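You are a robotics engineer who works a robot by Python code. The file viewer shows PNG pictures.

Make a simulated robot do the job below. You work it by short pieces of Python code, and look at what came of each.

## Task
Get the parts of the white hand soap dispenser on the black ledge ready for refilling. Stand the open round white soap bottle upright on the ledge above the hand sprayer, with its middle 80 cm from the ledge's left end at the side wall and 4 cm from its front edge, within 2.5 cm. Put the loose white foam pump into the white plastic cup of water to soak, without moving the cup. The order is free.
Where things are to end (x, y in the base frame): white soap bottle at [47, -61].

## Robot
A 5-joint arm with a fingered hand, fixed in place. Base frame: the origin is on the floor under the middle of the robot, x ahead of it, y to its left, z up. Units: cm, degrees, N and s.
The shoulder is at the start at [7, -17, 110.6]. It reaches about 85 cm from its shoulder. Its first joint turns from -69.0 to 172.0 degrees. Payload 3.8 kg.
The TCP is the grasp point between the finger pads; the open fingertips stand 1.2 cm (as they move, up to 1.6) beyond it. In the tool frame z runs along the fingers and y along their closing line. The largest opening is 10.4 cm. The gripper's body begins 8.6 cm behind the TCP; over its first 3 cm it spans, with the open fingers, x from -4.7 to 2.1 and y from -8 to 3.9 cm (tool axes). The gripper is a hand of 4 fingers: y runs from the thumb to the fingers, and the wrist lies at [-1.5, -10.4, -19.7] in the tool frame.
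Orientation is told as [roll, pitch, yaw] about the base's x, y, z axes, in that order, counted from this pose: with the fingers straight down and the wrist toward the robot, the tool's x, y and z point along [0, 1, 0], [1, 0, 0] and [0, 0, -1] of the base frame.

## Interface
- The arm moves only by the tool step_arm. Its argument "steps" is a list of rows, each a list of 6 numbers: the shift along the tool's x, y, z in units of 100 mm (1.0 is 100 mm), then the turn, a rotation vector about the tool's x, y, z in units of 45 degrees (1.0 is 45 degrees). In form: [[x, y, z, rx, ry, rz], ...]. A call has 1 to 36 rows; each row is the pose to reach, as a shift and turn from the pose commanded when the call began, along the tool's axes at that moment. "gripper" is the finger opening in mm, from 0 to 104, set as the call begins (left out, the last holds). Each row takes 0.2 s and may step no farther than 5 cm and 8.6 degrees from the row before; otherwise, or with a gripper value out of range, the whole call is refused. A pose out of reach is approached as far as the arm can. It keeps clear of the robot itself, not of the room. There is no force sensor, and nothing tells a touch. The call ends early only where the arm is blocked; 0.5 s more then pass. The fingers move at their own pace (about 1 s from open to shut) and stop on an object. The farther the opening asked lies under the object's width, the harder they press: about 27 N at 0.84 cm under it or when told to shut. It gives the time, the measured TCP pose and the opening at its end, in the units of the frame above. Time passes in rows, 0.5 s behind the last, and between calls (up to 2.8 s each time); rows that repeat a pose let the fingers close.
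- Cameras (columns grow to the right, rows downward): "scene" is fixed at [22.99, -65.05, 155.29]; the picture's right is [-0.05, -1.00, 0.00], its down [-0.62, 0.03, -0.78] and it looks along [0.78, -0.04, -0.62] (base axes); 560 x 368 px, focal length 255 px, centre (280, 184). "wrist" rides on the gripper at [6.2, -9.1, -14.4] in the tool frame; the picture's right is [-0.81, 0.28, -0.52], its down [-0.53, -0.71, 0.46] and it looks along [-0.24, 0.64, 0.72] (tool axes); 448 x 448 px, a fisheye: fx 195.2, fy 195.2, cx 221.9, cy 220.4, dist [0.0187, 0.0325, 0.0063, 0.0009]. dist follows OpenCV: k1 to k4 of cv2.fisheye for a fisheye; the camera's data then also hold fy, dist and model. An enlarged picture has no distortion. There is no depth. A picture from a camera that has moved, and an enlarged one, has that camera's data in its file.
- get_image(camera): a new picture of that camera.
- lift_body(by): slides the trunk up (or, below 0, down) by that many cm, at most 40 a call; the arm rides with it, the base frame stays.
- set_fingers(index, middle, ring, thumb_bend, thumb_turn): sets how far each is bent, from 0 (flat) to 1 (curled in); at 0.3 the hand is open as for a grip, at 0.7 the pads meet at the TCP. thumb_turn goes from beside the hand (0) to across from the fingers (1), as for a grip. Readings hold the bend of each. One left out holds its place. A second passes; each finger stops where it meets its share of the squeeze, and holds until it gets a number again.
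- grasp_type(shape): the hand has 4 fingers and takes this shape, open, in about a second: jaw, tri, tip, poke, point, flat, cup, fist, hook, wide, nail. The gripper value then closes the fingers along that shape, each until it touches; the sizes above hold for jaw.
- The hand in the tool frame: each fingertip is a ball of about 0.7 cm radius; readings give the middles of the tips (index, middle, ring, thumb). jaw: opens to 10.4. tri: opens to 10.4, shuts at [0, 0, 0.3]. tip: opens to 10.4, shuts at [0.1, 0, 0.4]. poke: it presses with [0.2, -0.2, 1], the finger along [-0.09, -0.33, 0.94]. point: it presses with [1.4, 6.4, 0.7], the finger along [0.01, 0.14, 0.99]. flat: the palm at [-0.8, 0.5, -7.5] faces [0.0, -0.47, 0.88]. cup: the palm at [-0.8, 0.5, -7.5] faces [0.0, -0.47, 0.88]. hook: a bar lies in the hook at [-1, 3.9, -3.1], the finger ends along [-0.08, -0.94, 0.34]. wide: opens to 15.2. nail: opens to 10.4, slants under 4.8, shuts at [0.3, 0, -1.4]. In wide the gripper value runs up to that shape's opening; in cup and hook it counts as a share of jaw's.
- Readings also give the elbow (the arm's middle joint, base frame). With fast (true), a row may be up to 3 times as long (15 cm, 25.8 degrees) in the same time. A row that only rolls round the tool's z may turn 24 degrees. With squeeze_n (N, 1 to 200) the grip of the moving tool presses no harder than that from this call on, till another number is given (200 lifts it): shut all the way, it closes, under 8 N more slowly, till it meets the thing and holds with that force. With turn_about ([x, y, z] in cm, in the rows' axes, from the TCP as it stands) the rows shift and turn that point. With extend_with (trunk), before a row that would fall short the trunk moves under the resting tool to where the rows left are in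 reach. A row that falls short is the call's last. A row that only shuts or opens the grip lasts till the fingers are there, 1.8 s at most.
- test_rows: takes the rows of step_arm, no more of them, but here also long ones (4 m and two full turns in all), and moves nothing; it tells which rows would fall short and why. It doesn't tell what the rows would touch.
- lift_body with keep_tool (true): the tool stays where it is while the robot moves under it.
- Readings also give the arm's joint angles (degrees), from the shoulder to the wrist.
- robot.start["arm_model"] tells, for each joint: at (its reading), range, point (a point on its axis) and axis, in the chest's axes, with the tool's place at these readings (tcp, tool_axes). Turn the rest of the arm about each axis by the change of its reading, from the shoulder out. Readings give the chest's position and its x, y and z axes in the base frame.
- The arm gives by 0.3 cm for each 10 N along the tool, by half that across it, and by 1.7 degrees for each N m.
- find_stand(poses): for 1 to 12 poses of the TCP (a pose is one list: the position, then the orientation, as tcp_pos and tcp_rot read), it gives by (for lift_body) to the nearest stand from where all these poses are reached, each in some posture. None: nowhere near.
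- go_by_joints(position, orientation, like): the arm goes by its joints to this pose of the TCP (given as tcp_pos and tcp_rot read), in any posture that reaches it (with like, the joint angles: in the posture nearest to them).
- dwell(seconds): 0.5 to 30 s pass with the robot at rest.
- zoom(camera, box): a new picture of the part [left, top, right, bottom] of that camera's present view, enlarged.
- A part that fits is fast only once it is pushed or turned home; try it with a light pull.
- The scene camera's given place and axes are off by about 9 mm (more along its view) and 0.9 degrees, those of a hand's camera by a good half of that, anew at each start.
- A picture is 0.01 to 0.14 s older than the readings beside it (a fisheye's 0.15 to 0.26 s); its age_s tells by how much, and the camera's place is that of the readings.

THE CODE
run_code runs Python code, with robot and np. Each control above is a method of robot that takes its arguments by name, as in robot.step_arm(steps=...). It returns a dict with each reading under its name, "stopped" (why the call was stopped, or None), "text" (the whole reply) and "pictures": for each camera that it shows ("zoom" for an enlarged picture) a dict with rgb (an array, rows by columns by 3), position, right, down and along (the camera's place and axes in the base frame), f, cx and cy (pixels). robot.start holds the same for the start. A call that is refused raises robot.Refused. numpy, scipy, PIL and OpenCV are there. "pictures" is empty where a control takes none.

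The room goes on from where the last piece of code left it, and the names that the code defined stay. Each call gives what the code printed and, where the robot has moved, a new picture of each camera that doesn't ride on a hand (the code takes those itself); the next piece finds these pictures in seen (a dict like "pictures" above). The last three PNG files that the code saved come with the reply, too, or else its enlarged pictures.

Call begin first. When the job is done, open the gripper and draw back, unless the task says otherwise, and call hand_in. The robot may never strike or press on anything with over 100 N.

Request:
begin()

```text
The code runs in /workdir/runs/start0.
t: 0.0
tcp_pos: [60.69, -34.57, 131.77]
tcp_rot: [0.1, 0.0, 0.0]
opening: 10.35
shape: jaw
bend: [0.3, 0.3, 0.3, 0.3, 0.97]
fingertips: [[0.59, 5.78, 0.31], [-1.08, 5.9, 0.42], [-2.86, 5.88, 0.0], [-0.03, -5.9, 0.17]]
joint angles: [127.0, 17.8, 0.0, 13.6, 0.0, -103.6, -17.8]
elbow: [30.94, -27.56, 132.44]
trunk travel left (down, up): [-55.9, 38.1]
chest position: [-0.07, 0.04, 110.61]
chest axes: [[1.0, 0.0, -0.0001], [0.0, 1.0, 0.0002], [0.0001, -0.0002, 1.0]]
at 0 s; pictures: scene
```

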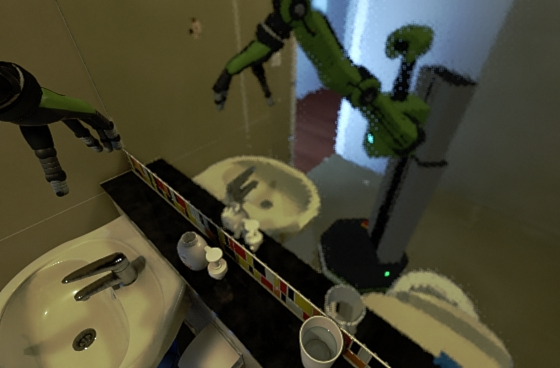

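```python
import numpy as np
from PIL import Image
print(robot.start.keys())
for k,v in robot.start.items():
    if k!='pictures': print(k,v)
r=robot.get_image(camera='scene')
p=r['pictures']['scene']
print({k:v for k,v in p.items() if k!='rgb'})
Image.fromarray(p['rgb']).resize((1680,1104),Image.LANCZOS).save('scene.png')
z=robot.zoom(camera='scene',box=[160,200,280,300])
Image.fromarray(z['pictures']['zoom']['rgb']).save('z1.png')
w=robot.get_image(camera='wrist')
p=w['pictures']['wrist']
print({k:v for k,v in p.items() if k!='rgb'})
Image.fromarray(p['rgb']).resize((896,896),Image.LANCZOS).save('w.png')
```

```text
dict_keys(['stopped', 'text', 't', 'tcp_pos', 'tcp_rot', 'opening', 'shape', 'bend', 'fingertips', 'joint angles', 'elbow', 'trunk travel left (down, up)', 'chest position', 'chest axes', 'pictures', 'arm_model'])
stopped None
text t: 0.0
tcp_pos: [60.69, -34.57, 131.77]
tcp_rot: [0.1, 0.0, 0.0]
opening: 10.35
shape: jaw
bend: [0.3, 0.3, 0.3, 0.3, 0.97]
fingertips: [[0.59, 5.78, 0.31], [-1.08, 5.9, 0.42], [-2.86, 5.88, 0.0], [-0.03, -5.9, 0.17]]
joint angles: [127.0, 17.8, 0.0, 13.6, 0.0, -103.6, -17.8]
elbow: [30.94, -27.56, 132.44]
trunk travel left (down, up): [-55.9, 38.1]
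chest position: [-0.07, 0.04, 110.61]
chest axes: [[1.0, 0.0, -0.0001], [0.0, 1.0, 0.0002], [0.0001, -0.0002, 1.0]]
t 0.0
tcp_pos [60.69, -34.57, 131.77]
tcp_rot [0.1, 0.0, 0.0]
opening 10.35
shape jaw
bend [0.3, 0.3, 0.3, 0.3, 0.97]
fingertips [[0.59, 5.78, 0.31], [-1.08, 5.9, 0.42], [-2.86, 5.88, 0.0], [-0.03, -5.9, 0.17]]
joint angles [127.0, 17.8, 0.0, 13.6, 0.0, -103.6, -17.8]
elbow [30.94, -27.56, 132.44]
trunk travel left (down, up) [-55.9, 38.1]
chest position [-0.07, 0.04, 110.61]
chest axes [[1.0, 0.0, -0.0001], [0.0, 1.0, 0.0002], [0.0001, -0.0002, 1.0]]
arm_model {'at': [126.97, 17.84, 0.0, 13.62, 0.0, -103.59, -17.84], 'range': [[-66.0, 170.0], [-23.0, 147.0], [0.0, 0.0], [2.0, 144.0], [0.0, 0.0], [-115.0, 115.0], [-172.0, 172.0]], 'point': [[6.99, -10.02, 0.01], [6.99, -16.94, 0.01], [14.74, -20.06, 5.84], [31.03, -27.33, 21.82], [38.71, -30.25, 26.67], [50.23, -35.98, 41.03], [53.54, -35.98, 36.64]], 'axis': [[0.0, -1.0, 0.0002], [0.6015, -0.0002, -0.7989], [0.0, 0.0, 0.0], [-0.2447, -0.952, -0.1841], [0.0, 0.0, 0.0], [-0.2447, -0.952, -0.1841], [0.6019, -0.0003, -0.7986]], 'slides': [False, False, False, False, False, False, False], 'tcp': [60.68, -34.49, 21.3], 'tool_axes': [[0.0001, 1.0, -0.0003], [1.0, -0.0001, 0.0001], [0.0001, -0.0003, -1.0]]}
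{'position': array([ 22.99, -65.05, 155.29]), 'right': array([-0.0458, -0.9989,  0.    ]), 'down': array([-0.6244,  0.0287, -0.7806]), 'along': array([ 0.7798, -0.0358, -0.625 ]), 'f': 255.2, 'cx': 280.0, 'cy': 184.0, 'age_s': 0.058}
{'position': array([ 51.57, -28.24, 146.07]), 'right': array([ 0.2767, -0.8096,  0.5176]), 'down': array([-0.713 , -0.5342, -0.4543]), 'along': array([ 0.6443, -0.2433, -0.725 ]), 'f': 195.2, 'cx': 221.9, 'cy': 220.4, 'fy': 195.2, 'dist': array([0.0187, 0.0325, 0.0063, 0.0009]), 'model': 'fisheye', 'age_s': 0.217}
at 0 s; pictures: scene.png, z1.png, w.png
```

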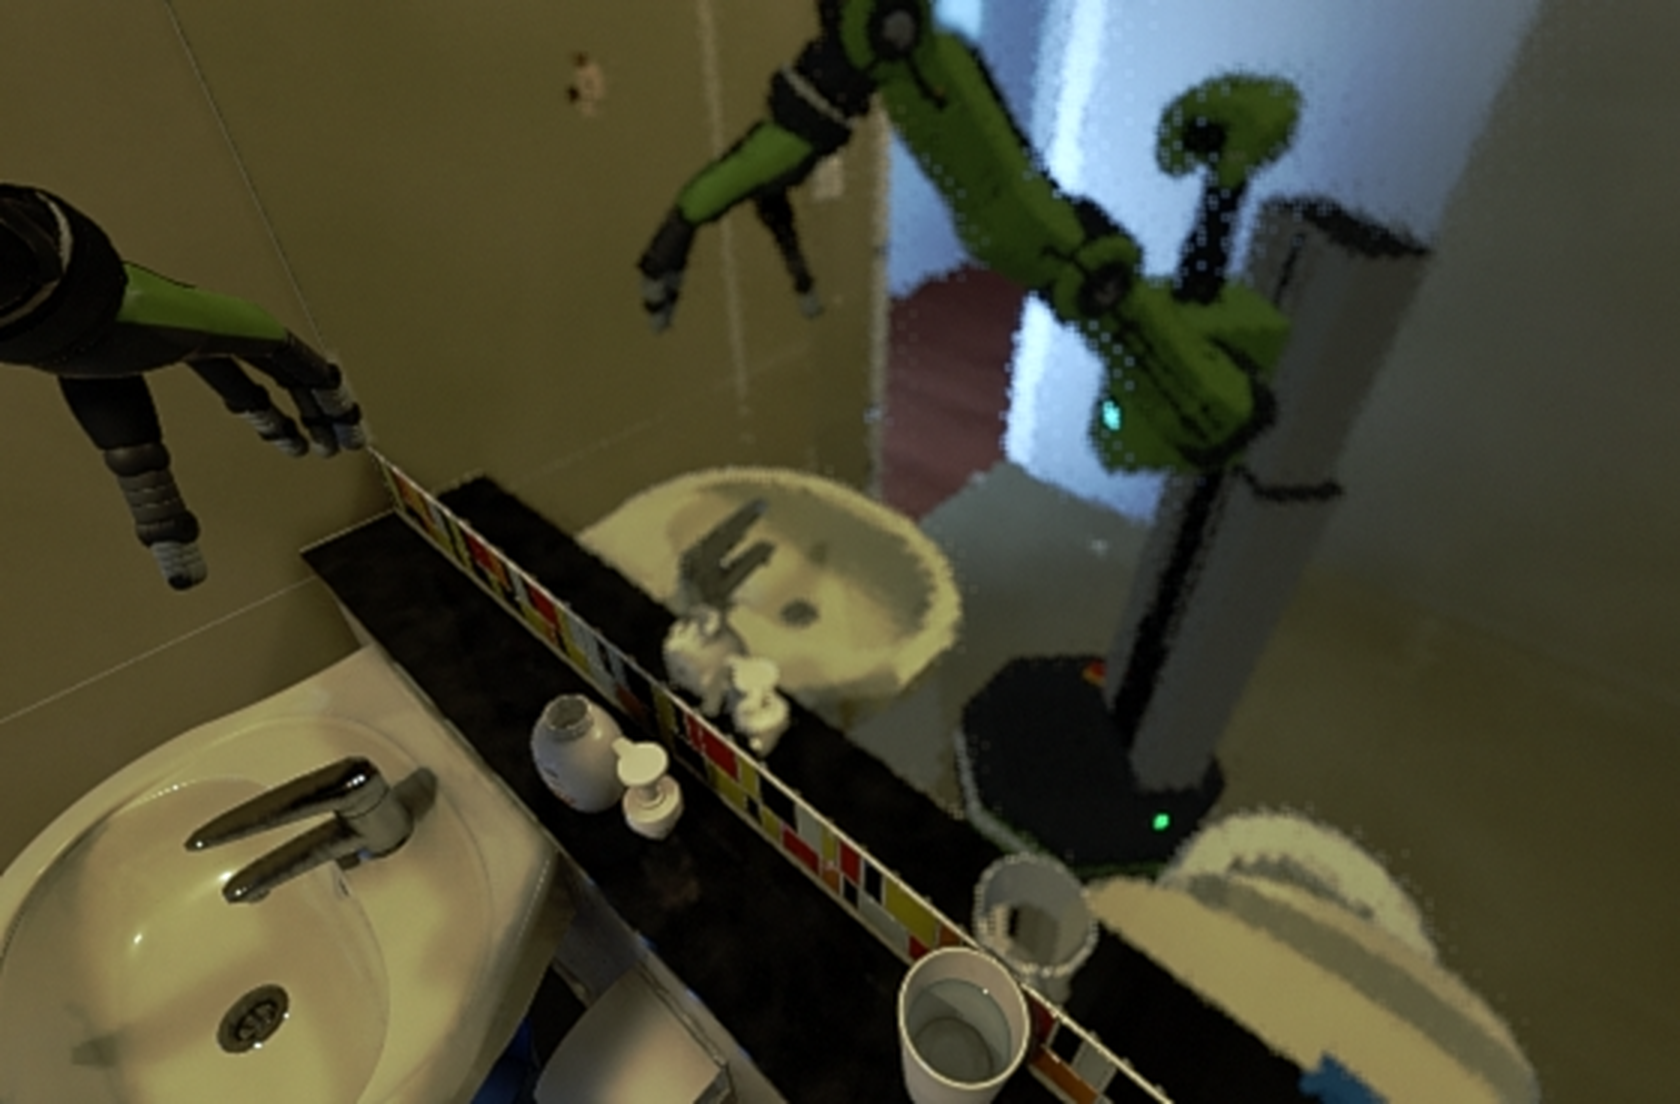

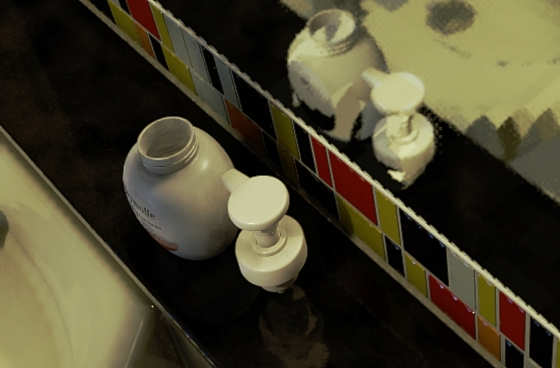

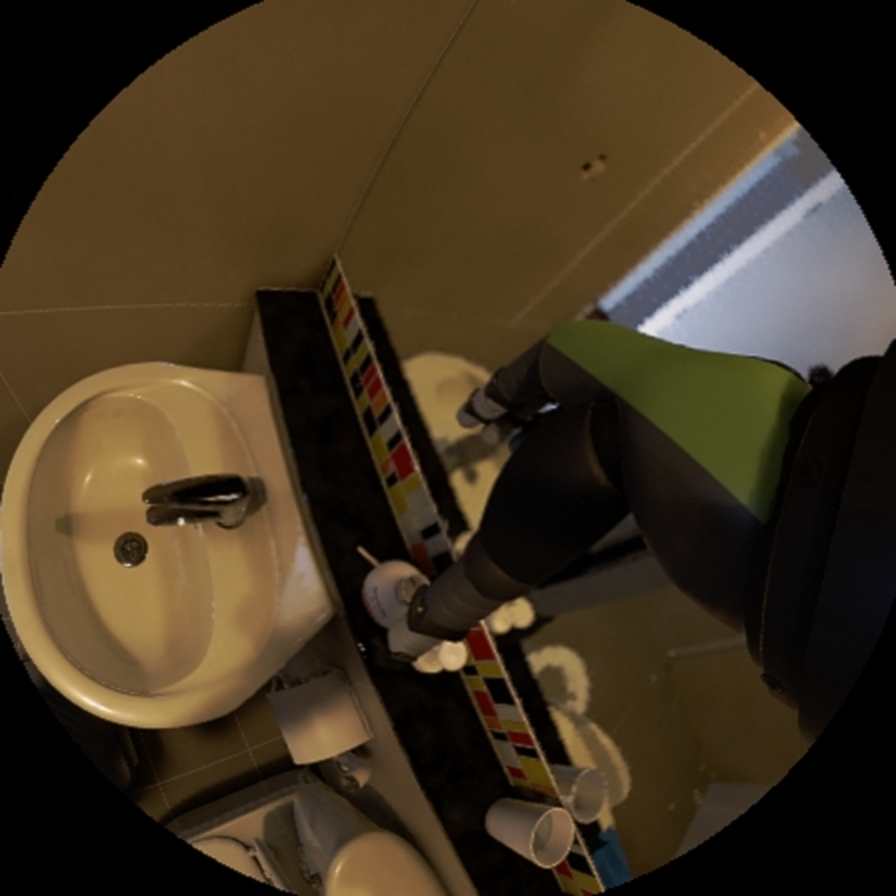

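```python
def zs(cam,box,name,scale=1.6):
    z=robot.zoom(camera=cam,box=box)['pictures']['zoom']
    im=z['rgb']
    im2=(255*(im/255.0)**0.7).astype(np.uint8)
    Image.fromarray(im2).resize((int(im.shape[1]*scale),int(im.shape[0]*scale)),Image.LANCZOS).save(name)
    print(name,im.shape,{k:v for k,v in z.items() if k!='rgb'})
    return z
z1=zs('scene',[165,220,245,290],'z1.png',2)
z2=zs('wrist',[160,255,260,355],'z2.png',2)
z3=zs('scene',[280,288,380,368],'z3.png',2)
```

```text
z1.png (368, 560, 3) {'position': array([ 22.99, -65.05, 155.29]), 'right': array([-0.0458, -0.9989,  0.    ]), 'down': array([-0.6244,  0.0287, -0.7806]), 'along': array([ 0.7798, -0.0358, -0.625 ]), 'f': 1341.4, 'cx': 674.3, 'cy': -189.3, 'age_s': 0.058}
z2.png (448, 448, 3) {'position': array([ 51.57, -28.24, 146.07]), 'right': array([ 0.2767, -0.8096,  0.5176]), 'down': array([-0.713 , -0.5342, -0.4543]), 'along': array([ 0.6443, -0.2433, -0.725 ]), 'f': 683.3, 'cx': 276.0, 'cy': -122.7, 'age_s': 0.217}
z3.png (368, 560, 3) {'position': array([ 22.99, -65.05, 155.29]), 'right': array([-0.0458, -0.9989,  0.    ]), 'down': array([-0.6244,  0.0287, -0.7806]), 'along': array([ 0.7798, -0.0358, -0.625 ]), 'f': 1173.7, 'cx': 50.0, 'cy': -478.4, 'age_s': 0.058}
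at 0 s; pictures: z1.png, z2.png, z3.png
```

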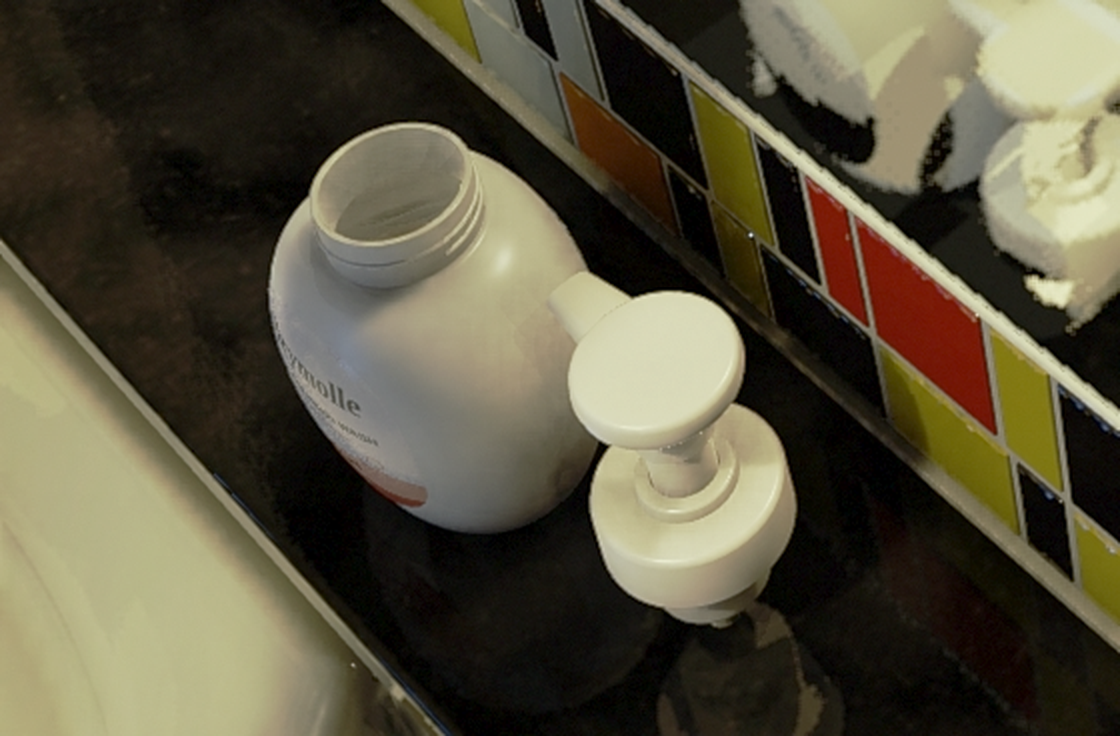

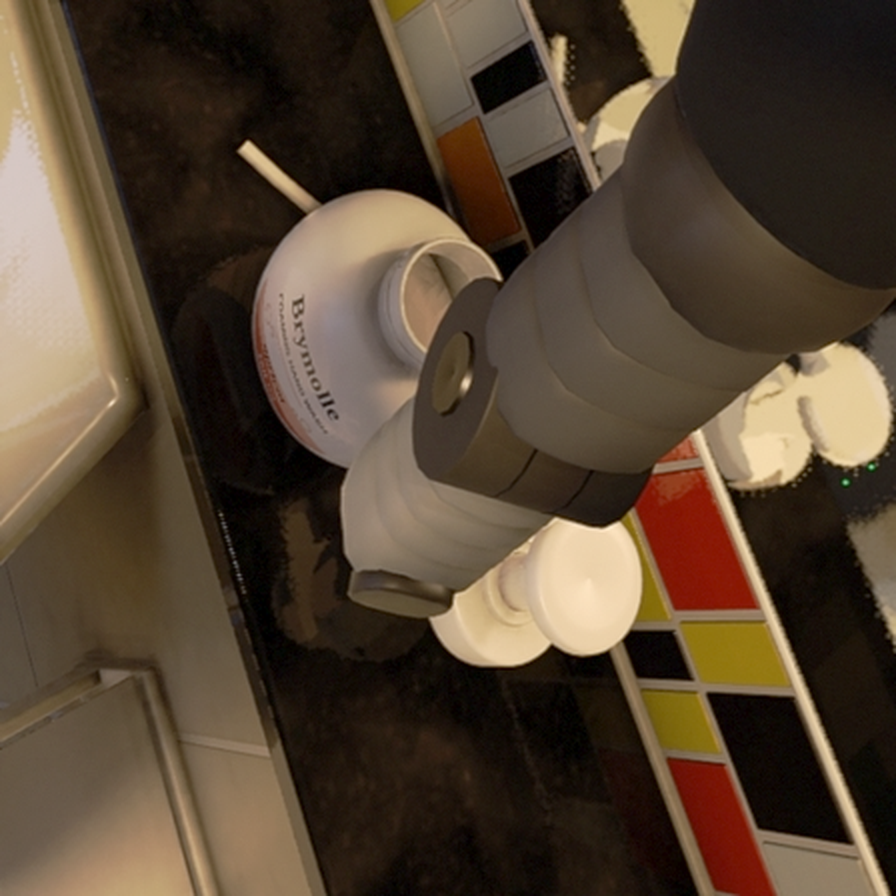

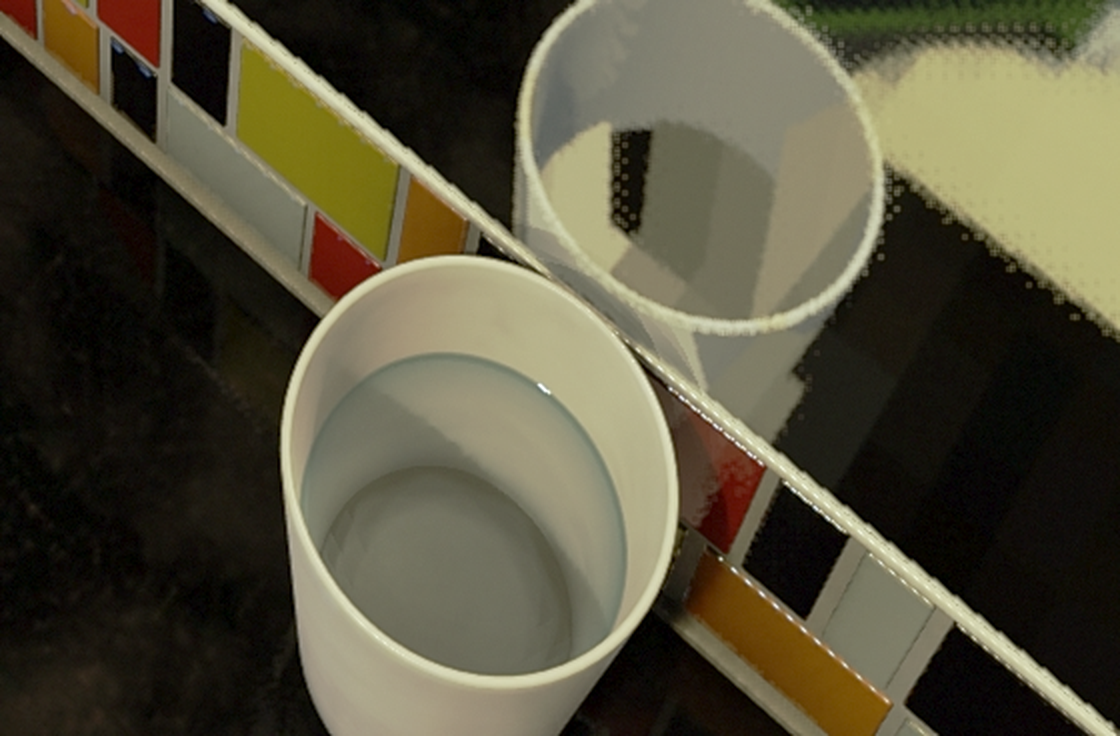

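```python
import cv2
from scipy.spatial.transform import Rotation as Rot
from scipy.optimize import least_squares
np.set_printoptions(precision=2,suppress=True,linewidth=150)
def ray(p,u,v):
    if p.get('model')=='fisheye':
        K=np.array([[p['f'],0,p['cx']],[0,p['fy'],p['cy']],[0,0,1]])
        xd=(u-p['cx'])/p['f']; yd=(v-p['cy'])/p['fy']
        td=np.hypot(xd,yd); k=p['dist']; t=td
        for i in range(20):
            f=t*(1+k[0]*t**2+k[1]*t**4+k[2]*t**6+k[3]*t**8)-td
            df=1+3*k[0]*t**2+5*k[1]*t**4+7*k[2]*t**6+9*k[3]*t**8
            t-=f/df
        d=np.array([np.sin(t)*xd/td,np.sin(t)*yd/td,np.cos(t)])
    else:
        d=np.array([(u-p['cx'])/p['f'],(v-p['cy'])/p['f'],1.0])
    D=d[0]*np.array(p['right'])+d[1]*np.array(p['down'])+d[2]*np.array(p['along'])
    return np.array(p['position'],float),D/np.linalg.norm(D)
def proj(p,X):
    X=np.atleast_2d(X)-p['position']
    c=np.stack([X@p['right'],X@p['down'],X@p['along']],1)
    if p.get('model')=='fisheye':
        r=np.hypot(c[:,0],c[:,1]); t=np.arctan2(r,c[:,2]); k=p['dist']
        td=t*(1+k[0]*t**2+k[1]*t**4+k[2]*t**6+k[3]*t**8)
        return np.stack([p['cx']+p['f']*td*c[:,0]/r,p['cy']+p['fy']*td*c[:,1]/r],1)
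    return np.stack([p['cx']+p['f']*c[:,0]/c[:,2],p['cy']+p['f']*c[:,1]/c[:,2]],1)
def tri(rays):
    A=np.zeros((3,3));b=np.zeros(3)
    for o,d in rays:
        M=np.eye(3)-np.outer(d,d);A+=M;b+=M@o
    X=np.linalg.solve(A,b)
    return X,[round(float(np.linalg.norm(np.cross(X-o,d))),2) for o,d in rays]
def onz(r,z):
    o,d=r; return o+d*(z-o[2])/d[2]
S0=r['pictures']['scene']; W0=w['pictures']['wrist']
print('front-left corner',tri([ray(S0,100.3,183.7),ray(W0,128.5,145.5)]))
print('back-left corner',tri([ray(S0,131,170.3),ray(W0,159,145.5)]))
print('drain',tri([ray(S0,84.3,339.5),ray(W0,65,274.7)]))
print('pump top',tri([ray(z1,657/2,362/2),ray(z2,590/2,585/2)]))
print('bottle mouth',tri([ray(z1,392/2,184/2),ray(z2,452/2,298/2)]))
print('cup mouth',tri([ray(z3,480/2,470/2),ray(W0,552/2,836/2)]))
```

```text
front-left corner (array([100.47,  -1.91,  96.32]), [0.48, 0.48])
back-left corner (array([108.15, -10.29,  97.07]), [0.78, 0.78])
drain (array([57.29, -6.45, 68.8 ]), [0.22, 0.22])
pump top (array([ 59.94, -51.78, 106.02]), [0.59, 0.59])
bottle mouth (array([ 65.49, -44.74, 105.81]), [0.66, 0.66])
cup mouth (array([ 41.11, -73.43, 106.17]), [0.62, 0.62])
at 0 s; pictures: none, as the robot has not moved
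```

```python
AM=robot.start['arm_model']
IDX=[0,1,3,5,6]
R0=np.array([[0,1,0],[1,0,0],[0,0,-1.0]]).T  # columns tool x,y,z
def rpy2R(rpy): return Rot.from_euler('xyz',rpy,degrees=True).as_matrix()@R0
def R2rpy(R): return Rot.from_matrix(R@R0.T).as_euler('xyz',degrees=True)
CH=np.array([-0.07,0.04,0])
def fk(q5,h,full=False):
    R=np.eye(3);t=np.zeros(3);pts=[]
    for qi,i in zip(q5,IDX):
        a=np.array(AM['axis'][i]);a/=np.linalg.norm(a);p=np.array(AM['point'][i])
        pts.append(R@p+t+CH+[0,0,h])
        Ri=Rot.from_rotvec(a*np.radians(qi-AM['at'][i])).as_matrix()
        t=R@(p-Ri@p)+t; R=R@Ri
    P=R@np.array(AM['tcp'])+t+CH+[0,0,h]
    Rt=R@np.array(AM['tool_axes']).T
    return (P,Rt,pts) if full else (P,Rt)
LO=np.array([AM['range'][i][0] for i in IDX]+[110.61-55.9]);HI=np.array([AM['range'][i][1] for i in IDX]+[110.61+38.1])
def ik(P,R,x0=None,n=1,seed=0):
    def f(x):
        p,r=fk(x[:5],x[5])
        return np.r_[p-P,Rot.from_matrix(r@R.T).as_rotvec()*30]
    rng=np.random.default_rng(seed);sol=[]
    for k in range(n):
        xi=np.clip(x0,LO+1e-3,HI-1e-3) if (k==0 and x0 is not None) else LO+(HI-LO)*rng.random(6)
        s=least_squares(f,xi,bounds=(LO,HI),max_nfev=80)
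        e=np.linalg.norm(s.fun)
        if n==1: return s.x,e
        if e<0.1 and not any(np.abs(s.x-y).max()<1 for y in sol): sol.append(s.x)
    return sol
st=robot.start
print(fk([st['joint angles'][i] for i in IDX],110.61,True))
print(ik(np.array(st['tcp_pos']),rpy2R(st['tcp_rot']),n=20))
for yaw in [-90,-60,-45,-30,0,30,45,60]:
    for P in [(65,-45,104),(60,-52,106),(47,-61,104),(41,-73,115)]:
        print(yaw,P,ik(np.array(P,float),rpy2R([0,0,yaw]),n=10))
```

```text
(array([ 60.61, -34.41, 131.93]), array([[ 0.,  1.,  0.],
       [ 1., -0., -0.],
       [-0.,  0., -1.]]), [array([  6.92,  -9.98, 110.62]), array([  6.92, -16.9 , 110.62]), array([ 30.95, -27.27, 132.45]), array([ 50.16, -35.9 , 151.66]), array([ 53.47, -35.9 , 147.27])])
[array([ 127.26,   17.98,   12.67, -102.95,  -17.91,  110.62])]
-90 (65, -45, 104) []
-90 (60, -52, 106) []
-90 (47, -61, 104) []
-90 (41, -73, 115) [array([  66.16,   61.79,   57.16, -104.1 ,   36.28,  121.58])]
-60 (65, -45, 104) []
-60 (60, -52, 106) [array([ 36.95,  32.46,  61.84, -75.72,  45.46, 143.42]), array([  54.64,   36.37,   72.7 , -101.21,   34.77,  123.01])]
-60 (47, -61, 104) []
-60 (41, -73, 115) [array([  90.02,   60.03,   47.81, -100.84,   -0.04,  112.72])]
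-45 (65, -45, 104) [array([ 41.25,  25.77,  61.51, -73.44,  32.91, 140.18]), array([ 57.15,  28.28,  71.04, -97.17,  25.29, 121.46])]
-45 (60, -52, 106) [array([  77.58,   35.92,   63.96, -107.49,   12.1 ,  107.75])]
-45 (47, -61, 104) []
-45 (41, -73, 115) [array([101.64,  59.  ,  38.17, -98.41, -16.7 , 110.9 ])]
-30 (65, -45, 104) [array([  85.72,   27.44,   55.43, -104.68,    3.28,  102.63])]
-30 (60, -52, 106) [array([  95.63,   34.34,   47.52, -105.3 ,   -5.27,   99.47])]
-30 (47, -61, 104) [array([ 105.88,   46.79,   47.96, -113.59,  -19.35,   92.18]), array([-65.97, 116.6 ,  73.34,  -3.  , 142.76, 142.26])]
-30 (41, -73, 115) [array([112.21,  59.05,  25.32, -94.79, -32.61, 111.38]), array([-62.24, 106.49,  50.12,  21.6 , 132.07, 147.71])]
0 (65, -45, 104) [array([-53.01, 142.98,  63.75,  26.25, 142.98, 121.73])]
0 (60, -52, 106) [array([-53.01, 144.13,   7.44,  82.56, 144.13,  98.21]), array([-53.01, 132.1 ,  63.35,  26.65, 132.1 , 127.36])]
0 (47, -61, 104) [array([-53.01, 109.77,  65.4 ,  24.6 , 109.77, 135.82]), array([ 127.  ,   47.17,   13.84, -103.85,  -47.17,   92.78])]
0 (41, -73, 115) [array([-53.02, 110.75,  20.91,  69.01, 110.74, 129.84])]
30 (65, -45, 104) []
30 (60, -52, 106) []
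30 (47, -61, 104) [array([-44.31, 124.59,  20.99,  90.45, 101.78, 105.97]), array([-48.37, 115.12,  45.61,  63.81,  91.68, 123.75])]
30 (41, -73, 115) []
45 (65, -45, 104) []
45 (60, -52, 106) []
45 (47, -61, 104) []
45 (41, -73, 115) []
60 (65, -45, 104) []
60 (60, -52, 106) []
60 (47, -61, 104) []
60 (41, -73, 115) []
at 0 s; pictures: none, as the robot has not moved
```

```python
za=zs('scene',[90,140,170,220],'z1.png',2)
zb=zs('scene',[180,280,300,368],'z2.png',2)
zc=zs('wrist',[130,340,310,448],'z3.png',2)
```

```text
z1.png (368, 560, 3) {'position': array([ 22.99, -65.05, 155.29]), 'right': array([-0.05, -1.  ,  0.  ]), 'down': array([-0.62,  0.03, -0.78]), 'along': array([ 0.78, -0.04, -0.62]), 'f': 1173.7, 'cx': 970.0, 'cy': 202.4, 'age_s': 0.058}
z2.png (368, 560, 3) {'position': array([ 22.99, -65.05, 155.29]), 'right': array([-0.05, -1.  ,  0.  ]), 'down': array([-0.62,  0.03, -0.78]), 'along': array([ 0.78, -0.04, -0.62]), 'f': 1067.0, 'cx': 447.3, 'cy': -401.5, 'age_s': 0.058}
z3.png (448, 448, 3) {'position': array([ 51.57, -28.24, 146.07]), 'right': array([ 0.28, -0.81,  0.52]), 'down': array([-0.71, -0.53, -0.45]), 'along': array([ 0.64, -0.24, -0.72]), 'f': 104.5, 'cx': 223.8, 'cy': 223.8, 'age_s': 0.217}
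at 0 s; pictures: z1.png, z2.png, z3.png
```

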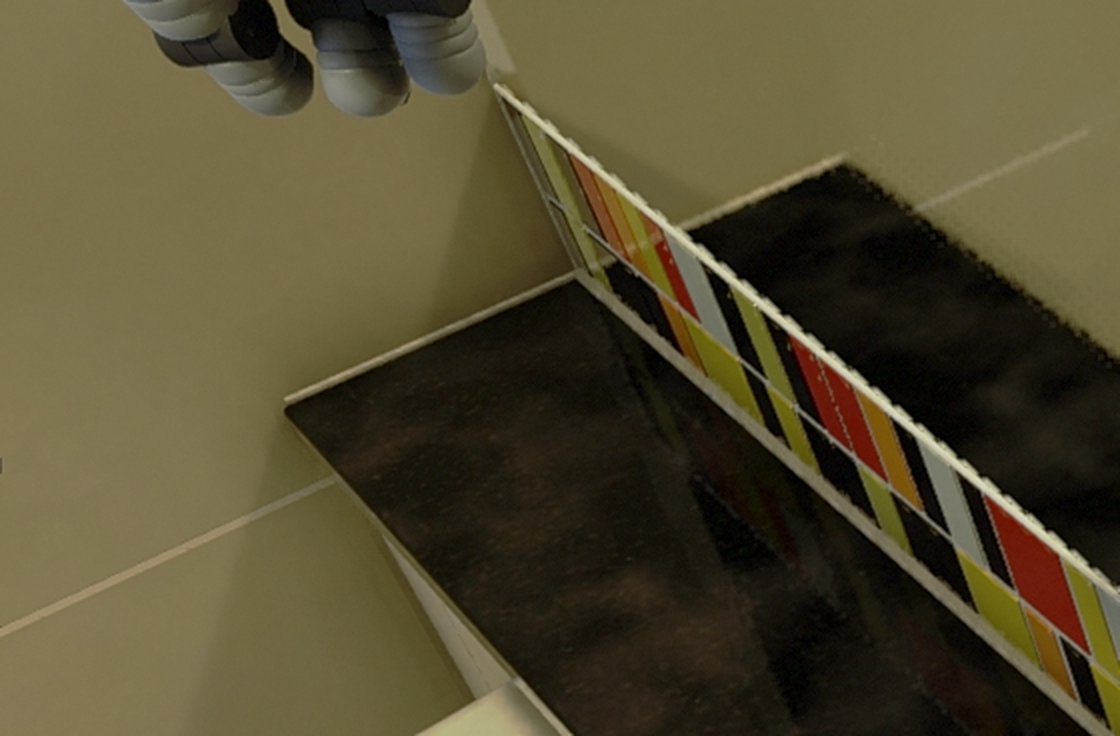

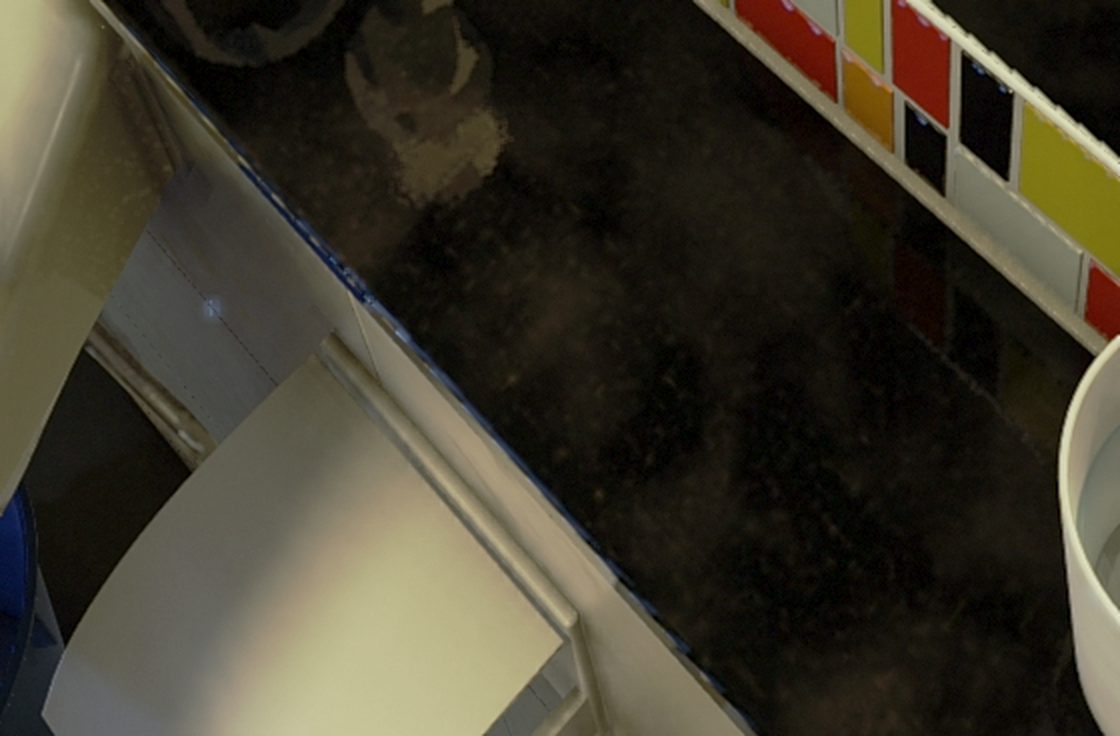

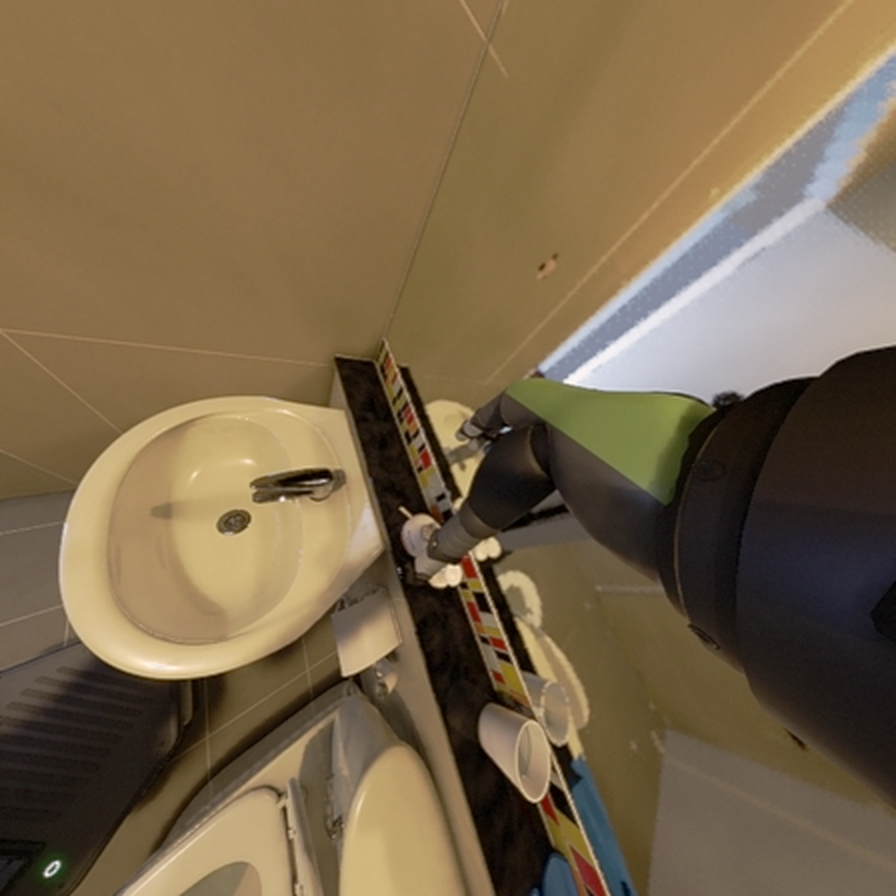

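```python
for zz in [95,96,97]:
    F=[onz(ray(za,287/2,408/2),zz),onz(ray(za,570/2,733/2),zz),onz(ray(zb,105/2,0),zz),onz(ray(zb,760/2,735/2),zz)]
    B=[onz(ray(za,577/2,278/2),zz),onz(ray(za,1095/2,735/2),zz),onz(ray(zb,693/2,0),zz),onz(ray(zb,1100/2,355/2),zz)]
    F=np.array(F);B=np.array(B)
    u=F[-1]-F[0];u/=np.linalg.norm(u);n=np.array([-u[1],u[0],0])
    print(zz,F,B,np.degrees(np.arctan2(u[1],u[0])),(B-F[0])@n,(F-F[0])@n,'target',F[0]+80*u+4*n)
```

```text
95 [[101.11  -0.76  95.  ]
 [ 82.06 -19.78  95.  ]
 [ 59.86 -42.44  95.  ]
 [ 39.88 -62.62  95.  ]] [[109.89  -8.92  95.  ]
 [ 81.12 -38.15  95.  ]
 [ 59.03 -60.5   95.  ]
 [ 48.09 -71.74  95.  ]] -134.7050841580205 [11.99 12.1  12.12 12.25] [ 0.   -0.16  0.    0.  ] target [ 47.67 -60.43  95.  ]
96 [[ 99.81  -1.82  96.  ]
 [ 81.08 -20.53  96.  ]
 [ 59.25 -42.81  96.  ]
 [ 39.6  -62.66  96.  ]] [[108.45  -9.85  96.  ]
 [ 80.15 -38.6   96.  ]
 [ 58.43 -60.57  96.  ]
 [ 47.67 -71.63  96.  ]] -134.70508415802047 [11.79 11.9  11.92 12.05] [ 0.   -0.15  0.    0.  ] target [ 46.38 -61.49  96.  ]
97 [[ 98.52  -2.89  97.  ]
 [ 80.1  -21.29  97.  ]
 [ 58.63 -43.19  97.  ]
 [ 39.32 -62.7   97.  ]] [[107.01 -10.78  97.  ]
 [ 79.19 -39.05  97.  ]
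 [ 57.83 -60.65  97.  ]
 [ 47.26 -71.52  97.  ]] -134.70508415802047 [11.59 11.7  11.72 11.85] [ 0.   -0.15  0.    0.  ] target [ 45.08 -62.56  97.  ]
at 0 s; pictures: none, as the robot has not moved
```

```python
O=np.array([100.3,-1.5,0]);U=np.array([-1,-1,0])/2**.5;N=np.array([1,-1,0])/2**.5;Z=np.array([0,0,1.0])
def L(s,d,z): return O+s*U+d*N+z*Z
def toL(P):
    P=np.asarray(P,float)-O; return np.stack([P@U,P@N,P@Z],-1)
cur=dict(robot.start)
def upd(r):
    global cur
    for k in r:
        if k not in('pictures','text'): cur[k]=r[k]
    return r
def state():
    return np.array(cur['tcp_pos'],float),rpy2R(cur['tcp_rot']),np.array([cur['joint angles'][i] for i in IDX]+[cur['chest position'][2]])
def show():
    P,R,x=state()
    print('t',cur['t'],'tcp',P,'L',toL(P),'rot',cur['tcp_rot'],'x',x,'open',cur['opening'],'stopped',cur['stopped'])
def rows_from(poses,P0,Rc):
    return [list(map(float,np.r_[Rc.T@(P-P0)/10,Rot.from_matrix(Rc.T@R).as_rotvec(degrees=True)/45])) for P,R in poses]
def jpath(x0,x1,dp=2.5,dr=5):
    for n in range(1,200):
        ps=[fk((x0+(x1-x0)*k/n)[:5],(x0+(x1-x0)*k/n)[5]) for k in range(n+1)]
        if all(np.linalg.norm(a[0]-b[0])<dp and Rot.from_matrix(a[1].T@b[1]).magnitude()<np.radians(dr) for a,b in zip(ps,ps[1:])): return ps[1:]
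def lpath(P0,Ra,P1,Rb,dp=2.5,dr=5):
    rv=Rot.from_matrix(Ra.T@Rb).as_rotvec()
    n=int(max(1,np.ceil(np.linalg.norm(P1-P0)/dp),np.ceil(np.degrees(np.linalg.norm(rv))/dr)))
    return [(P0+(P1-P0)*k/n,Ra@Rot.from_rotvec(rv*k/n).as_matrix()) for k in range(1,n+1)]
def run(poses,hold=1,**kw):
    poses=list(poses)+[poses[-1]]*hold
    for i in range(0,len(poses),36):
        P0,Rc,_=state()
        r=upd(robot.step_arm(steps=rows_from(poses[i:i+36],P0,Rc),**kw))
        if r['stopped']: print('STOPPED',r['stopped']);break
    show();return r
HAND=np.array([[0.6,6.6,0.3],[-2.8,6.7,0],[0,-6.7,0.2],[2.4,7.4,-4],[-4.7,7.4,-4],[2.4,4,-9],[-4.7,4,-9],[2.1,-8,-10],[-4.7,-8,-10],[-1.5,-10.4,-19.7],[6.2,-9.1,-14.4]])
def info(x):
    P,R,pts=fk(x[:5],x[5],True)
    H=toL(P+HAND@R.T)
    return dict(L=toL(P),rpy=R2rpy(R),handmaxd=round(H[:,1].max(),1),handminz=round(H[:,2].min(),1),elbow=toL(pts[2]),wrist=toL(pts[3]),cam=H[-1])
x0=state()[2]
print(info(x0))
for yaw in [-15,-30,-45,-60]:
  for P in [L(60,-12,112),L(66,-10,112),L(75,-8,115),L(85,-6,118)]:
    print(yaw,toL(P),ik(P,rpy2R([0,0,yaw]),n=8))
```

```text
{'L': array([ 51.34,  -4.8 , 131.93]), 'rpy': array([-0.01, -0.01, -0.  ]), 'handmaxd': np.float64(3.8), 'handminz': np.float64(131.6), 'elbow': array([ 67.26, -30.81, 132.45]), 'wrist': array([ 59.78, -11.13, 151.66]), 'cam': array([ 53.39, -15.62, 146.33])}
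-15 [ 60. -12. 112.] []
-15 [ 66. -10. 112.] []
-15 [ 75.  -8. 115.] []
-15 [ 85.  -6. 118.] []
-30 [ 60. -12. 112.] []
-30 [ 66. -10. 112.] []
-30 [ 75.  -8. 115.] []
-30 [ 85.  -6. 118.] []
-45 [ 60. -12. 112.] []
-45 [ 66. -10. 112.] []
-45 [ 75.  -8. 115.] []
-45 [ 85.  -6. 118.] []
-60 [ 60. -12. 112.] []
-60 [ 66. -10. 112.] []
-60 [ 75.  -8. 115.] []
-60 [ 85.  -6. 118.] []
at 0 s; pictures: none, as the robot has not moved
```

```python
CP=np.array([6.2,-9.1,-14.4]);CA=np.array([-0.24,0.64,0.72]);CA/=np.linalg.norm(CA)
def view_ik(C,T,xs,h=None,off=None):
    a=CA if off is None else off/np.linalg.norm(off)
    def f(x):
        p,r=fk(x[:5],x[5]);c=p+r@CP;d=T-c;d/=np.linalg.norm(d)
        return np.r_[c-C,(r@a-d)*30,(x-xs)*0.01,0 if h is None else (x[5]-h)]
    s=least_squares(f,np.clip(xs,LO+5,HI-5),bounds=(LO+4,HI-4))
    return s.x,np.linalg.norm(s.fun[:6])
T=L(60,6,101)
for C in [L(50,-18,125),L(60,-20,122),L(72,-18,122),L(82,-14,125),L(60,-25,110),L(45,-20,115)]:
    x,e=view_ik(C,T,x0)
    print(toL(C),x,round(e,2),info(x))
```

```text
[ 50. -18. 125.] [ 120.92   21.63   41.39 -111.     18.5    81.39] 12.09 {'L': array([ 55.03,  -4.2 , 109.71]), 'rpy': array([ 24.85,  -7.69, -35.43]), 'handmaxd': np.float64(3.8), 'handminz': np.float64(108.6), 'elbow': array([ 67.69, -28.23, 100.16]), 'wrist': array([ 66.65, -15.08, 125.43]), 'cam': array([ 57.29, -15.09, 124.03])}
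[ 60. -20. 122.] [ 126.08   23.85   47.13 -111.     24.63   72.49] 6.04 {'L': array([ 59.89,  -5.88, 107.65]), 'rpy': array([ 35.65, -13.68, -44.01]), 'handmaxd': np.float64(1.3), 'handminz': np.float64(105.9), 'elbow': array([ 70.11, -28.93,  93.19]), 'wrist': array([ 72.84, -19.4 , 119.91]), 'cam': array([ 63.46, -18.28, 120.38])}
[ 72. -18. 122.] [ 141.13   30.05   20.27 -111.    -12.1    77.12] 0.03 {'L': array([ 67.98,  -6.37, 108.68]), 'rpy': array([ 14.27, -11.7 , -14.32]), 'handmaxd': np.float64(2.2), 'handminz': np.float64(107.1), 'elbow': array([ 77.52, -31.72, 101.88]), 'wrist': array([ 80.57, -15.21, 124.92]), 'cam': array([ 72.01, -17.98, 121.99])}
[ 82. -14. 125.] [ 142.33   37.36    6.   -111.    -75.73   90.92] 1.03 {'L': array([ 74.18,  -2.2 , 112.95]), 'rpy': array([-18.51,  -0.41,  36.46]), 'handmaxd': np.float64(2.0), 'handminz': np.float64(112.5), 'elbow': array([ 81.48, -30.57, 114.11]), 'wrist': array([ 83.93,  -8.57, 132.06]), 'cam': array([ 81.71, -13.9 , 124.57])}
[ 60. -25. 110.] [  60.17   36.43  130.14 -111.     81.04   88.56] 0.21 {'L': array([ 58.42,  -8.58, 102.14]), 'rpy': array([ 69.19, -17.16, -82.88]), 'handmaxd': np.float64(-3.4), 'handminz': np.float64(99.0), 'elbow': array([ 73.37, -23.08,  77.55]), 'wrist': array([ 66.26, -29.42, 104.42]), 'cam': array([ 59.99, -24.9 , 109.88])}
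[ 45. -20. 115.] [  36.53   29.24  115.07 -111.     32.    121.2 ] 7.72 {'L': array([ 56.68,  -6.47, 104.61]), 'rpy': array([  0.48, -11.93, -40.78]), 'handmaxd': np.float64(0.3), 'handminz': np.float64(103.0), 'elbow': array([ 74.49, -29.26,  99.17]), 'wrist': array([ 59.39, -20.61, 121.75]), 'cam': array([ 51.49, -18.78, 116.87])}
at 0 s; pictures: none, as the robot has not moved
```

```python
def lift(by,**kw):
    r=upd(robot.lift_body(by=float(by),**kw));show();return r
def goj(q,**kw):
    x=state()[2];x1=np.r_[q[:5],x[5]]
    P0,Rc,_=state();Pf,Rf=fk(x[:5],x[5])
    return run(jpath(x,x1),**kw)
def gam(im,g=0.75): return (255*(im/255.0)**g).astype(np.uint8)
views={}
def wv(name,fn='w.png'):
    p=robot.get_image(camera='wrist')['pictures']['wrist'];views[name]=p
    Image.fromarray(gam(p['rgb'])).resize((896,896),Image.LANCZOS).save(fn);return p
def zat(cam,X,half,name,fn,full=None,scale=2):
    p=full if full is not None else robot.get_image(camera=cam)['pictures'][cam]
    u,v=proj(p,X)[0];H,Wd=p['rgb'].shape[:2]
    hw=half*Wd/H
    box=[max(0,u-hw),max(0,v-half),min(Wd,u+hw),min(H,v+half)]
    z=robot.zoom(camera=cam,box=[int(round(b)) for b in box])['pictures']['zoom'];views[name]=z
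    im=z['rgb'];Image.fromarray(gam(im)).resize((im.shape[1]*scale,im.shape[0]*scale),Image.LANCZOS).save(fn)
    print(name,box,z['f'],z['cx'],z['cy'])
    return z
lift(-18)
goj([141,30,20,-110,-12])
lift(-8)
p=wv('v1')
zat('wrist',L(60,6,100),50,'v1z','z1.png',p)
```

```text
t 2.5 tcp [ 60.63 -34.52 113.94] L [ 51.4   -4.7  113.94] rot [0.1, 0.1, 0.0] x [ 126.9    17.8    13.8  -103.8   -17.8    92.77] open 10.35 stopped None
t 4.9 tcp [ 48.16 -45.29 124.3 ] L [ 67.83  -5.9  124.3 ] rot [14.1, -12.2, -14.6] x [ 140.9    30.     20.3  -110.3   -12.2    92.75] open 10.35 stopped None
t 6.3 tcp [ 48.22 -45.11 116.25] L [ 67.66  -5.99 116.25] rot [14.0, -12.5, -14.5] x [ 141.     29.9    20.3  -110.2   -12.2    84.74] open 10.35 stopped None
v1z [np.float64(155.26184889012552), np.float64(201.74828297965004), np.float64(255.26184889012552), np.float64(301.74828297965007)] 803.3 302.3 78.5
at 6 s; pictures: scene, w.png, z1.png
```

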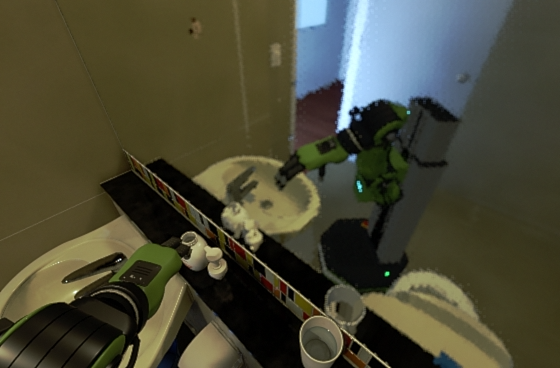

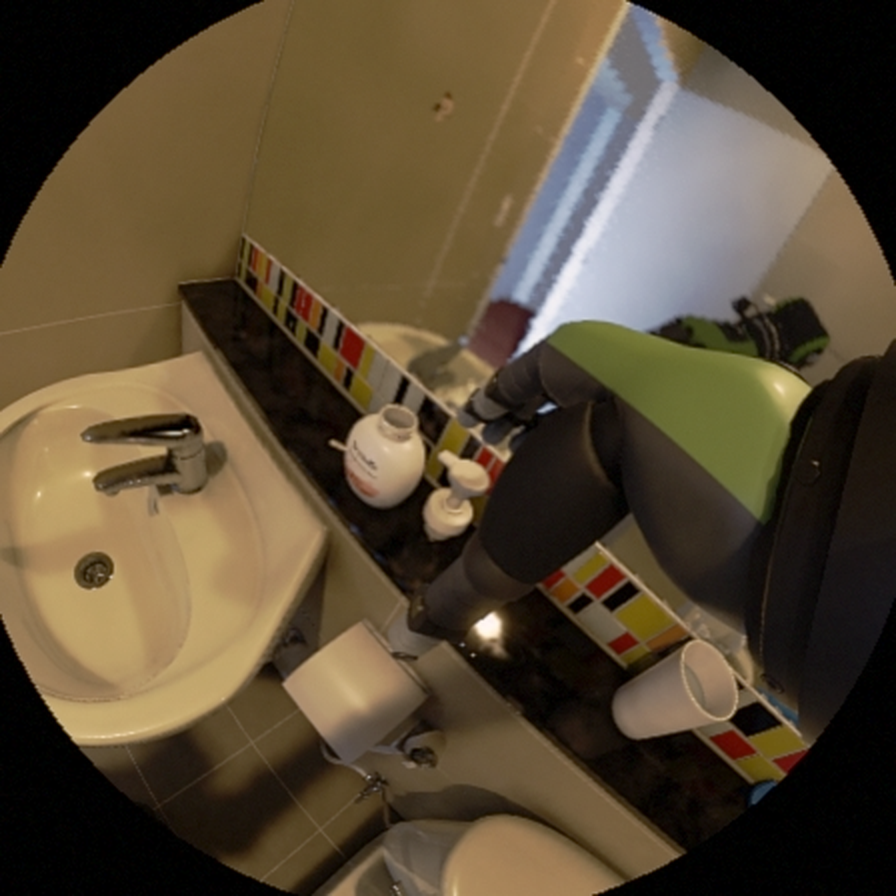

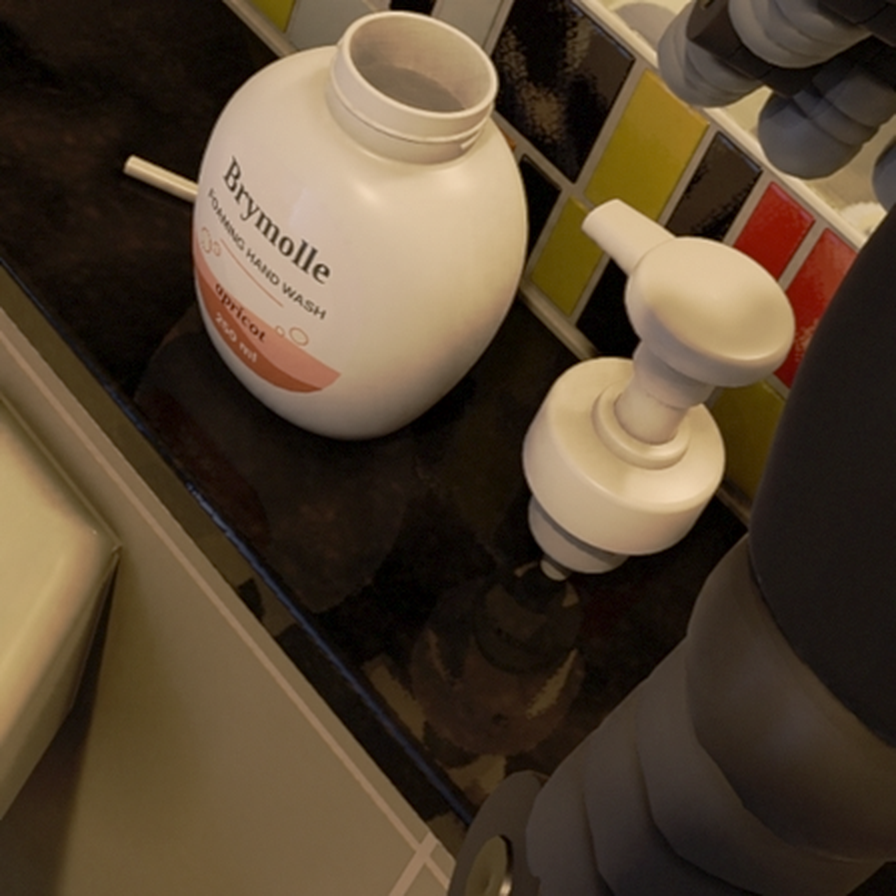

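```python
zat('wrist',L(92.7,8,101),40,'v1c','z2.png',p)
lift(-7)
p=wv('v2')
zat('wrist',L(60,6,100),55,'v2z','z1.png',p)
```

```text
v1c [np.float64(289.97803191241286), np.float64(317.26737569848), np.float64(369.97803191241286), np.float64(397.26737569848)] 487.3 -173.7 -271.9
t 7.7 tcp [ 48.11 -45.14 109.37] L [ 67.76  -6.05 109.37] rot [14.0, -12.5, -14.5] x [ 141.     30.     20.4  -110.2   -12.2    77.73] open 10.35 stopped None
v2z [np.float64(162.5427557373037), np.float64(173.20962595720871), np.float64(272.5427557373037), np.float64(283.2096259572087)] 749.5 240.4 191.3
at 8 s; pictures: scene, z2.png, w.png, z1.png
```

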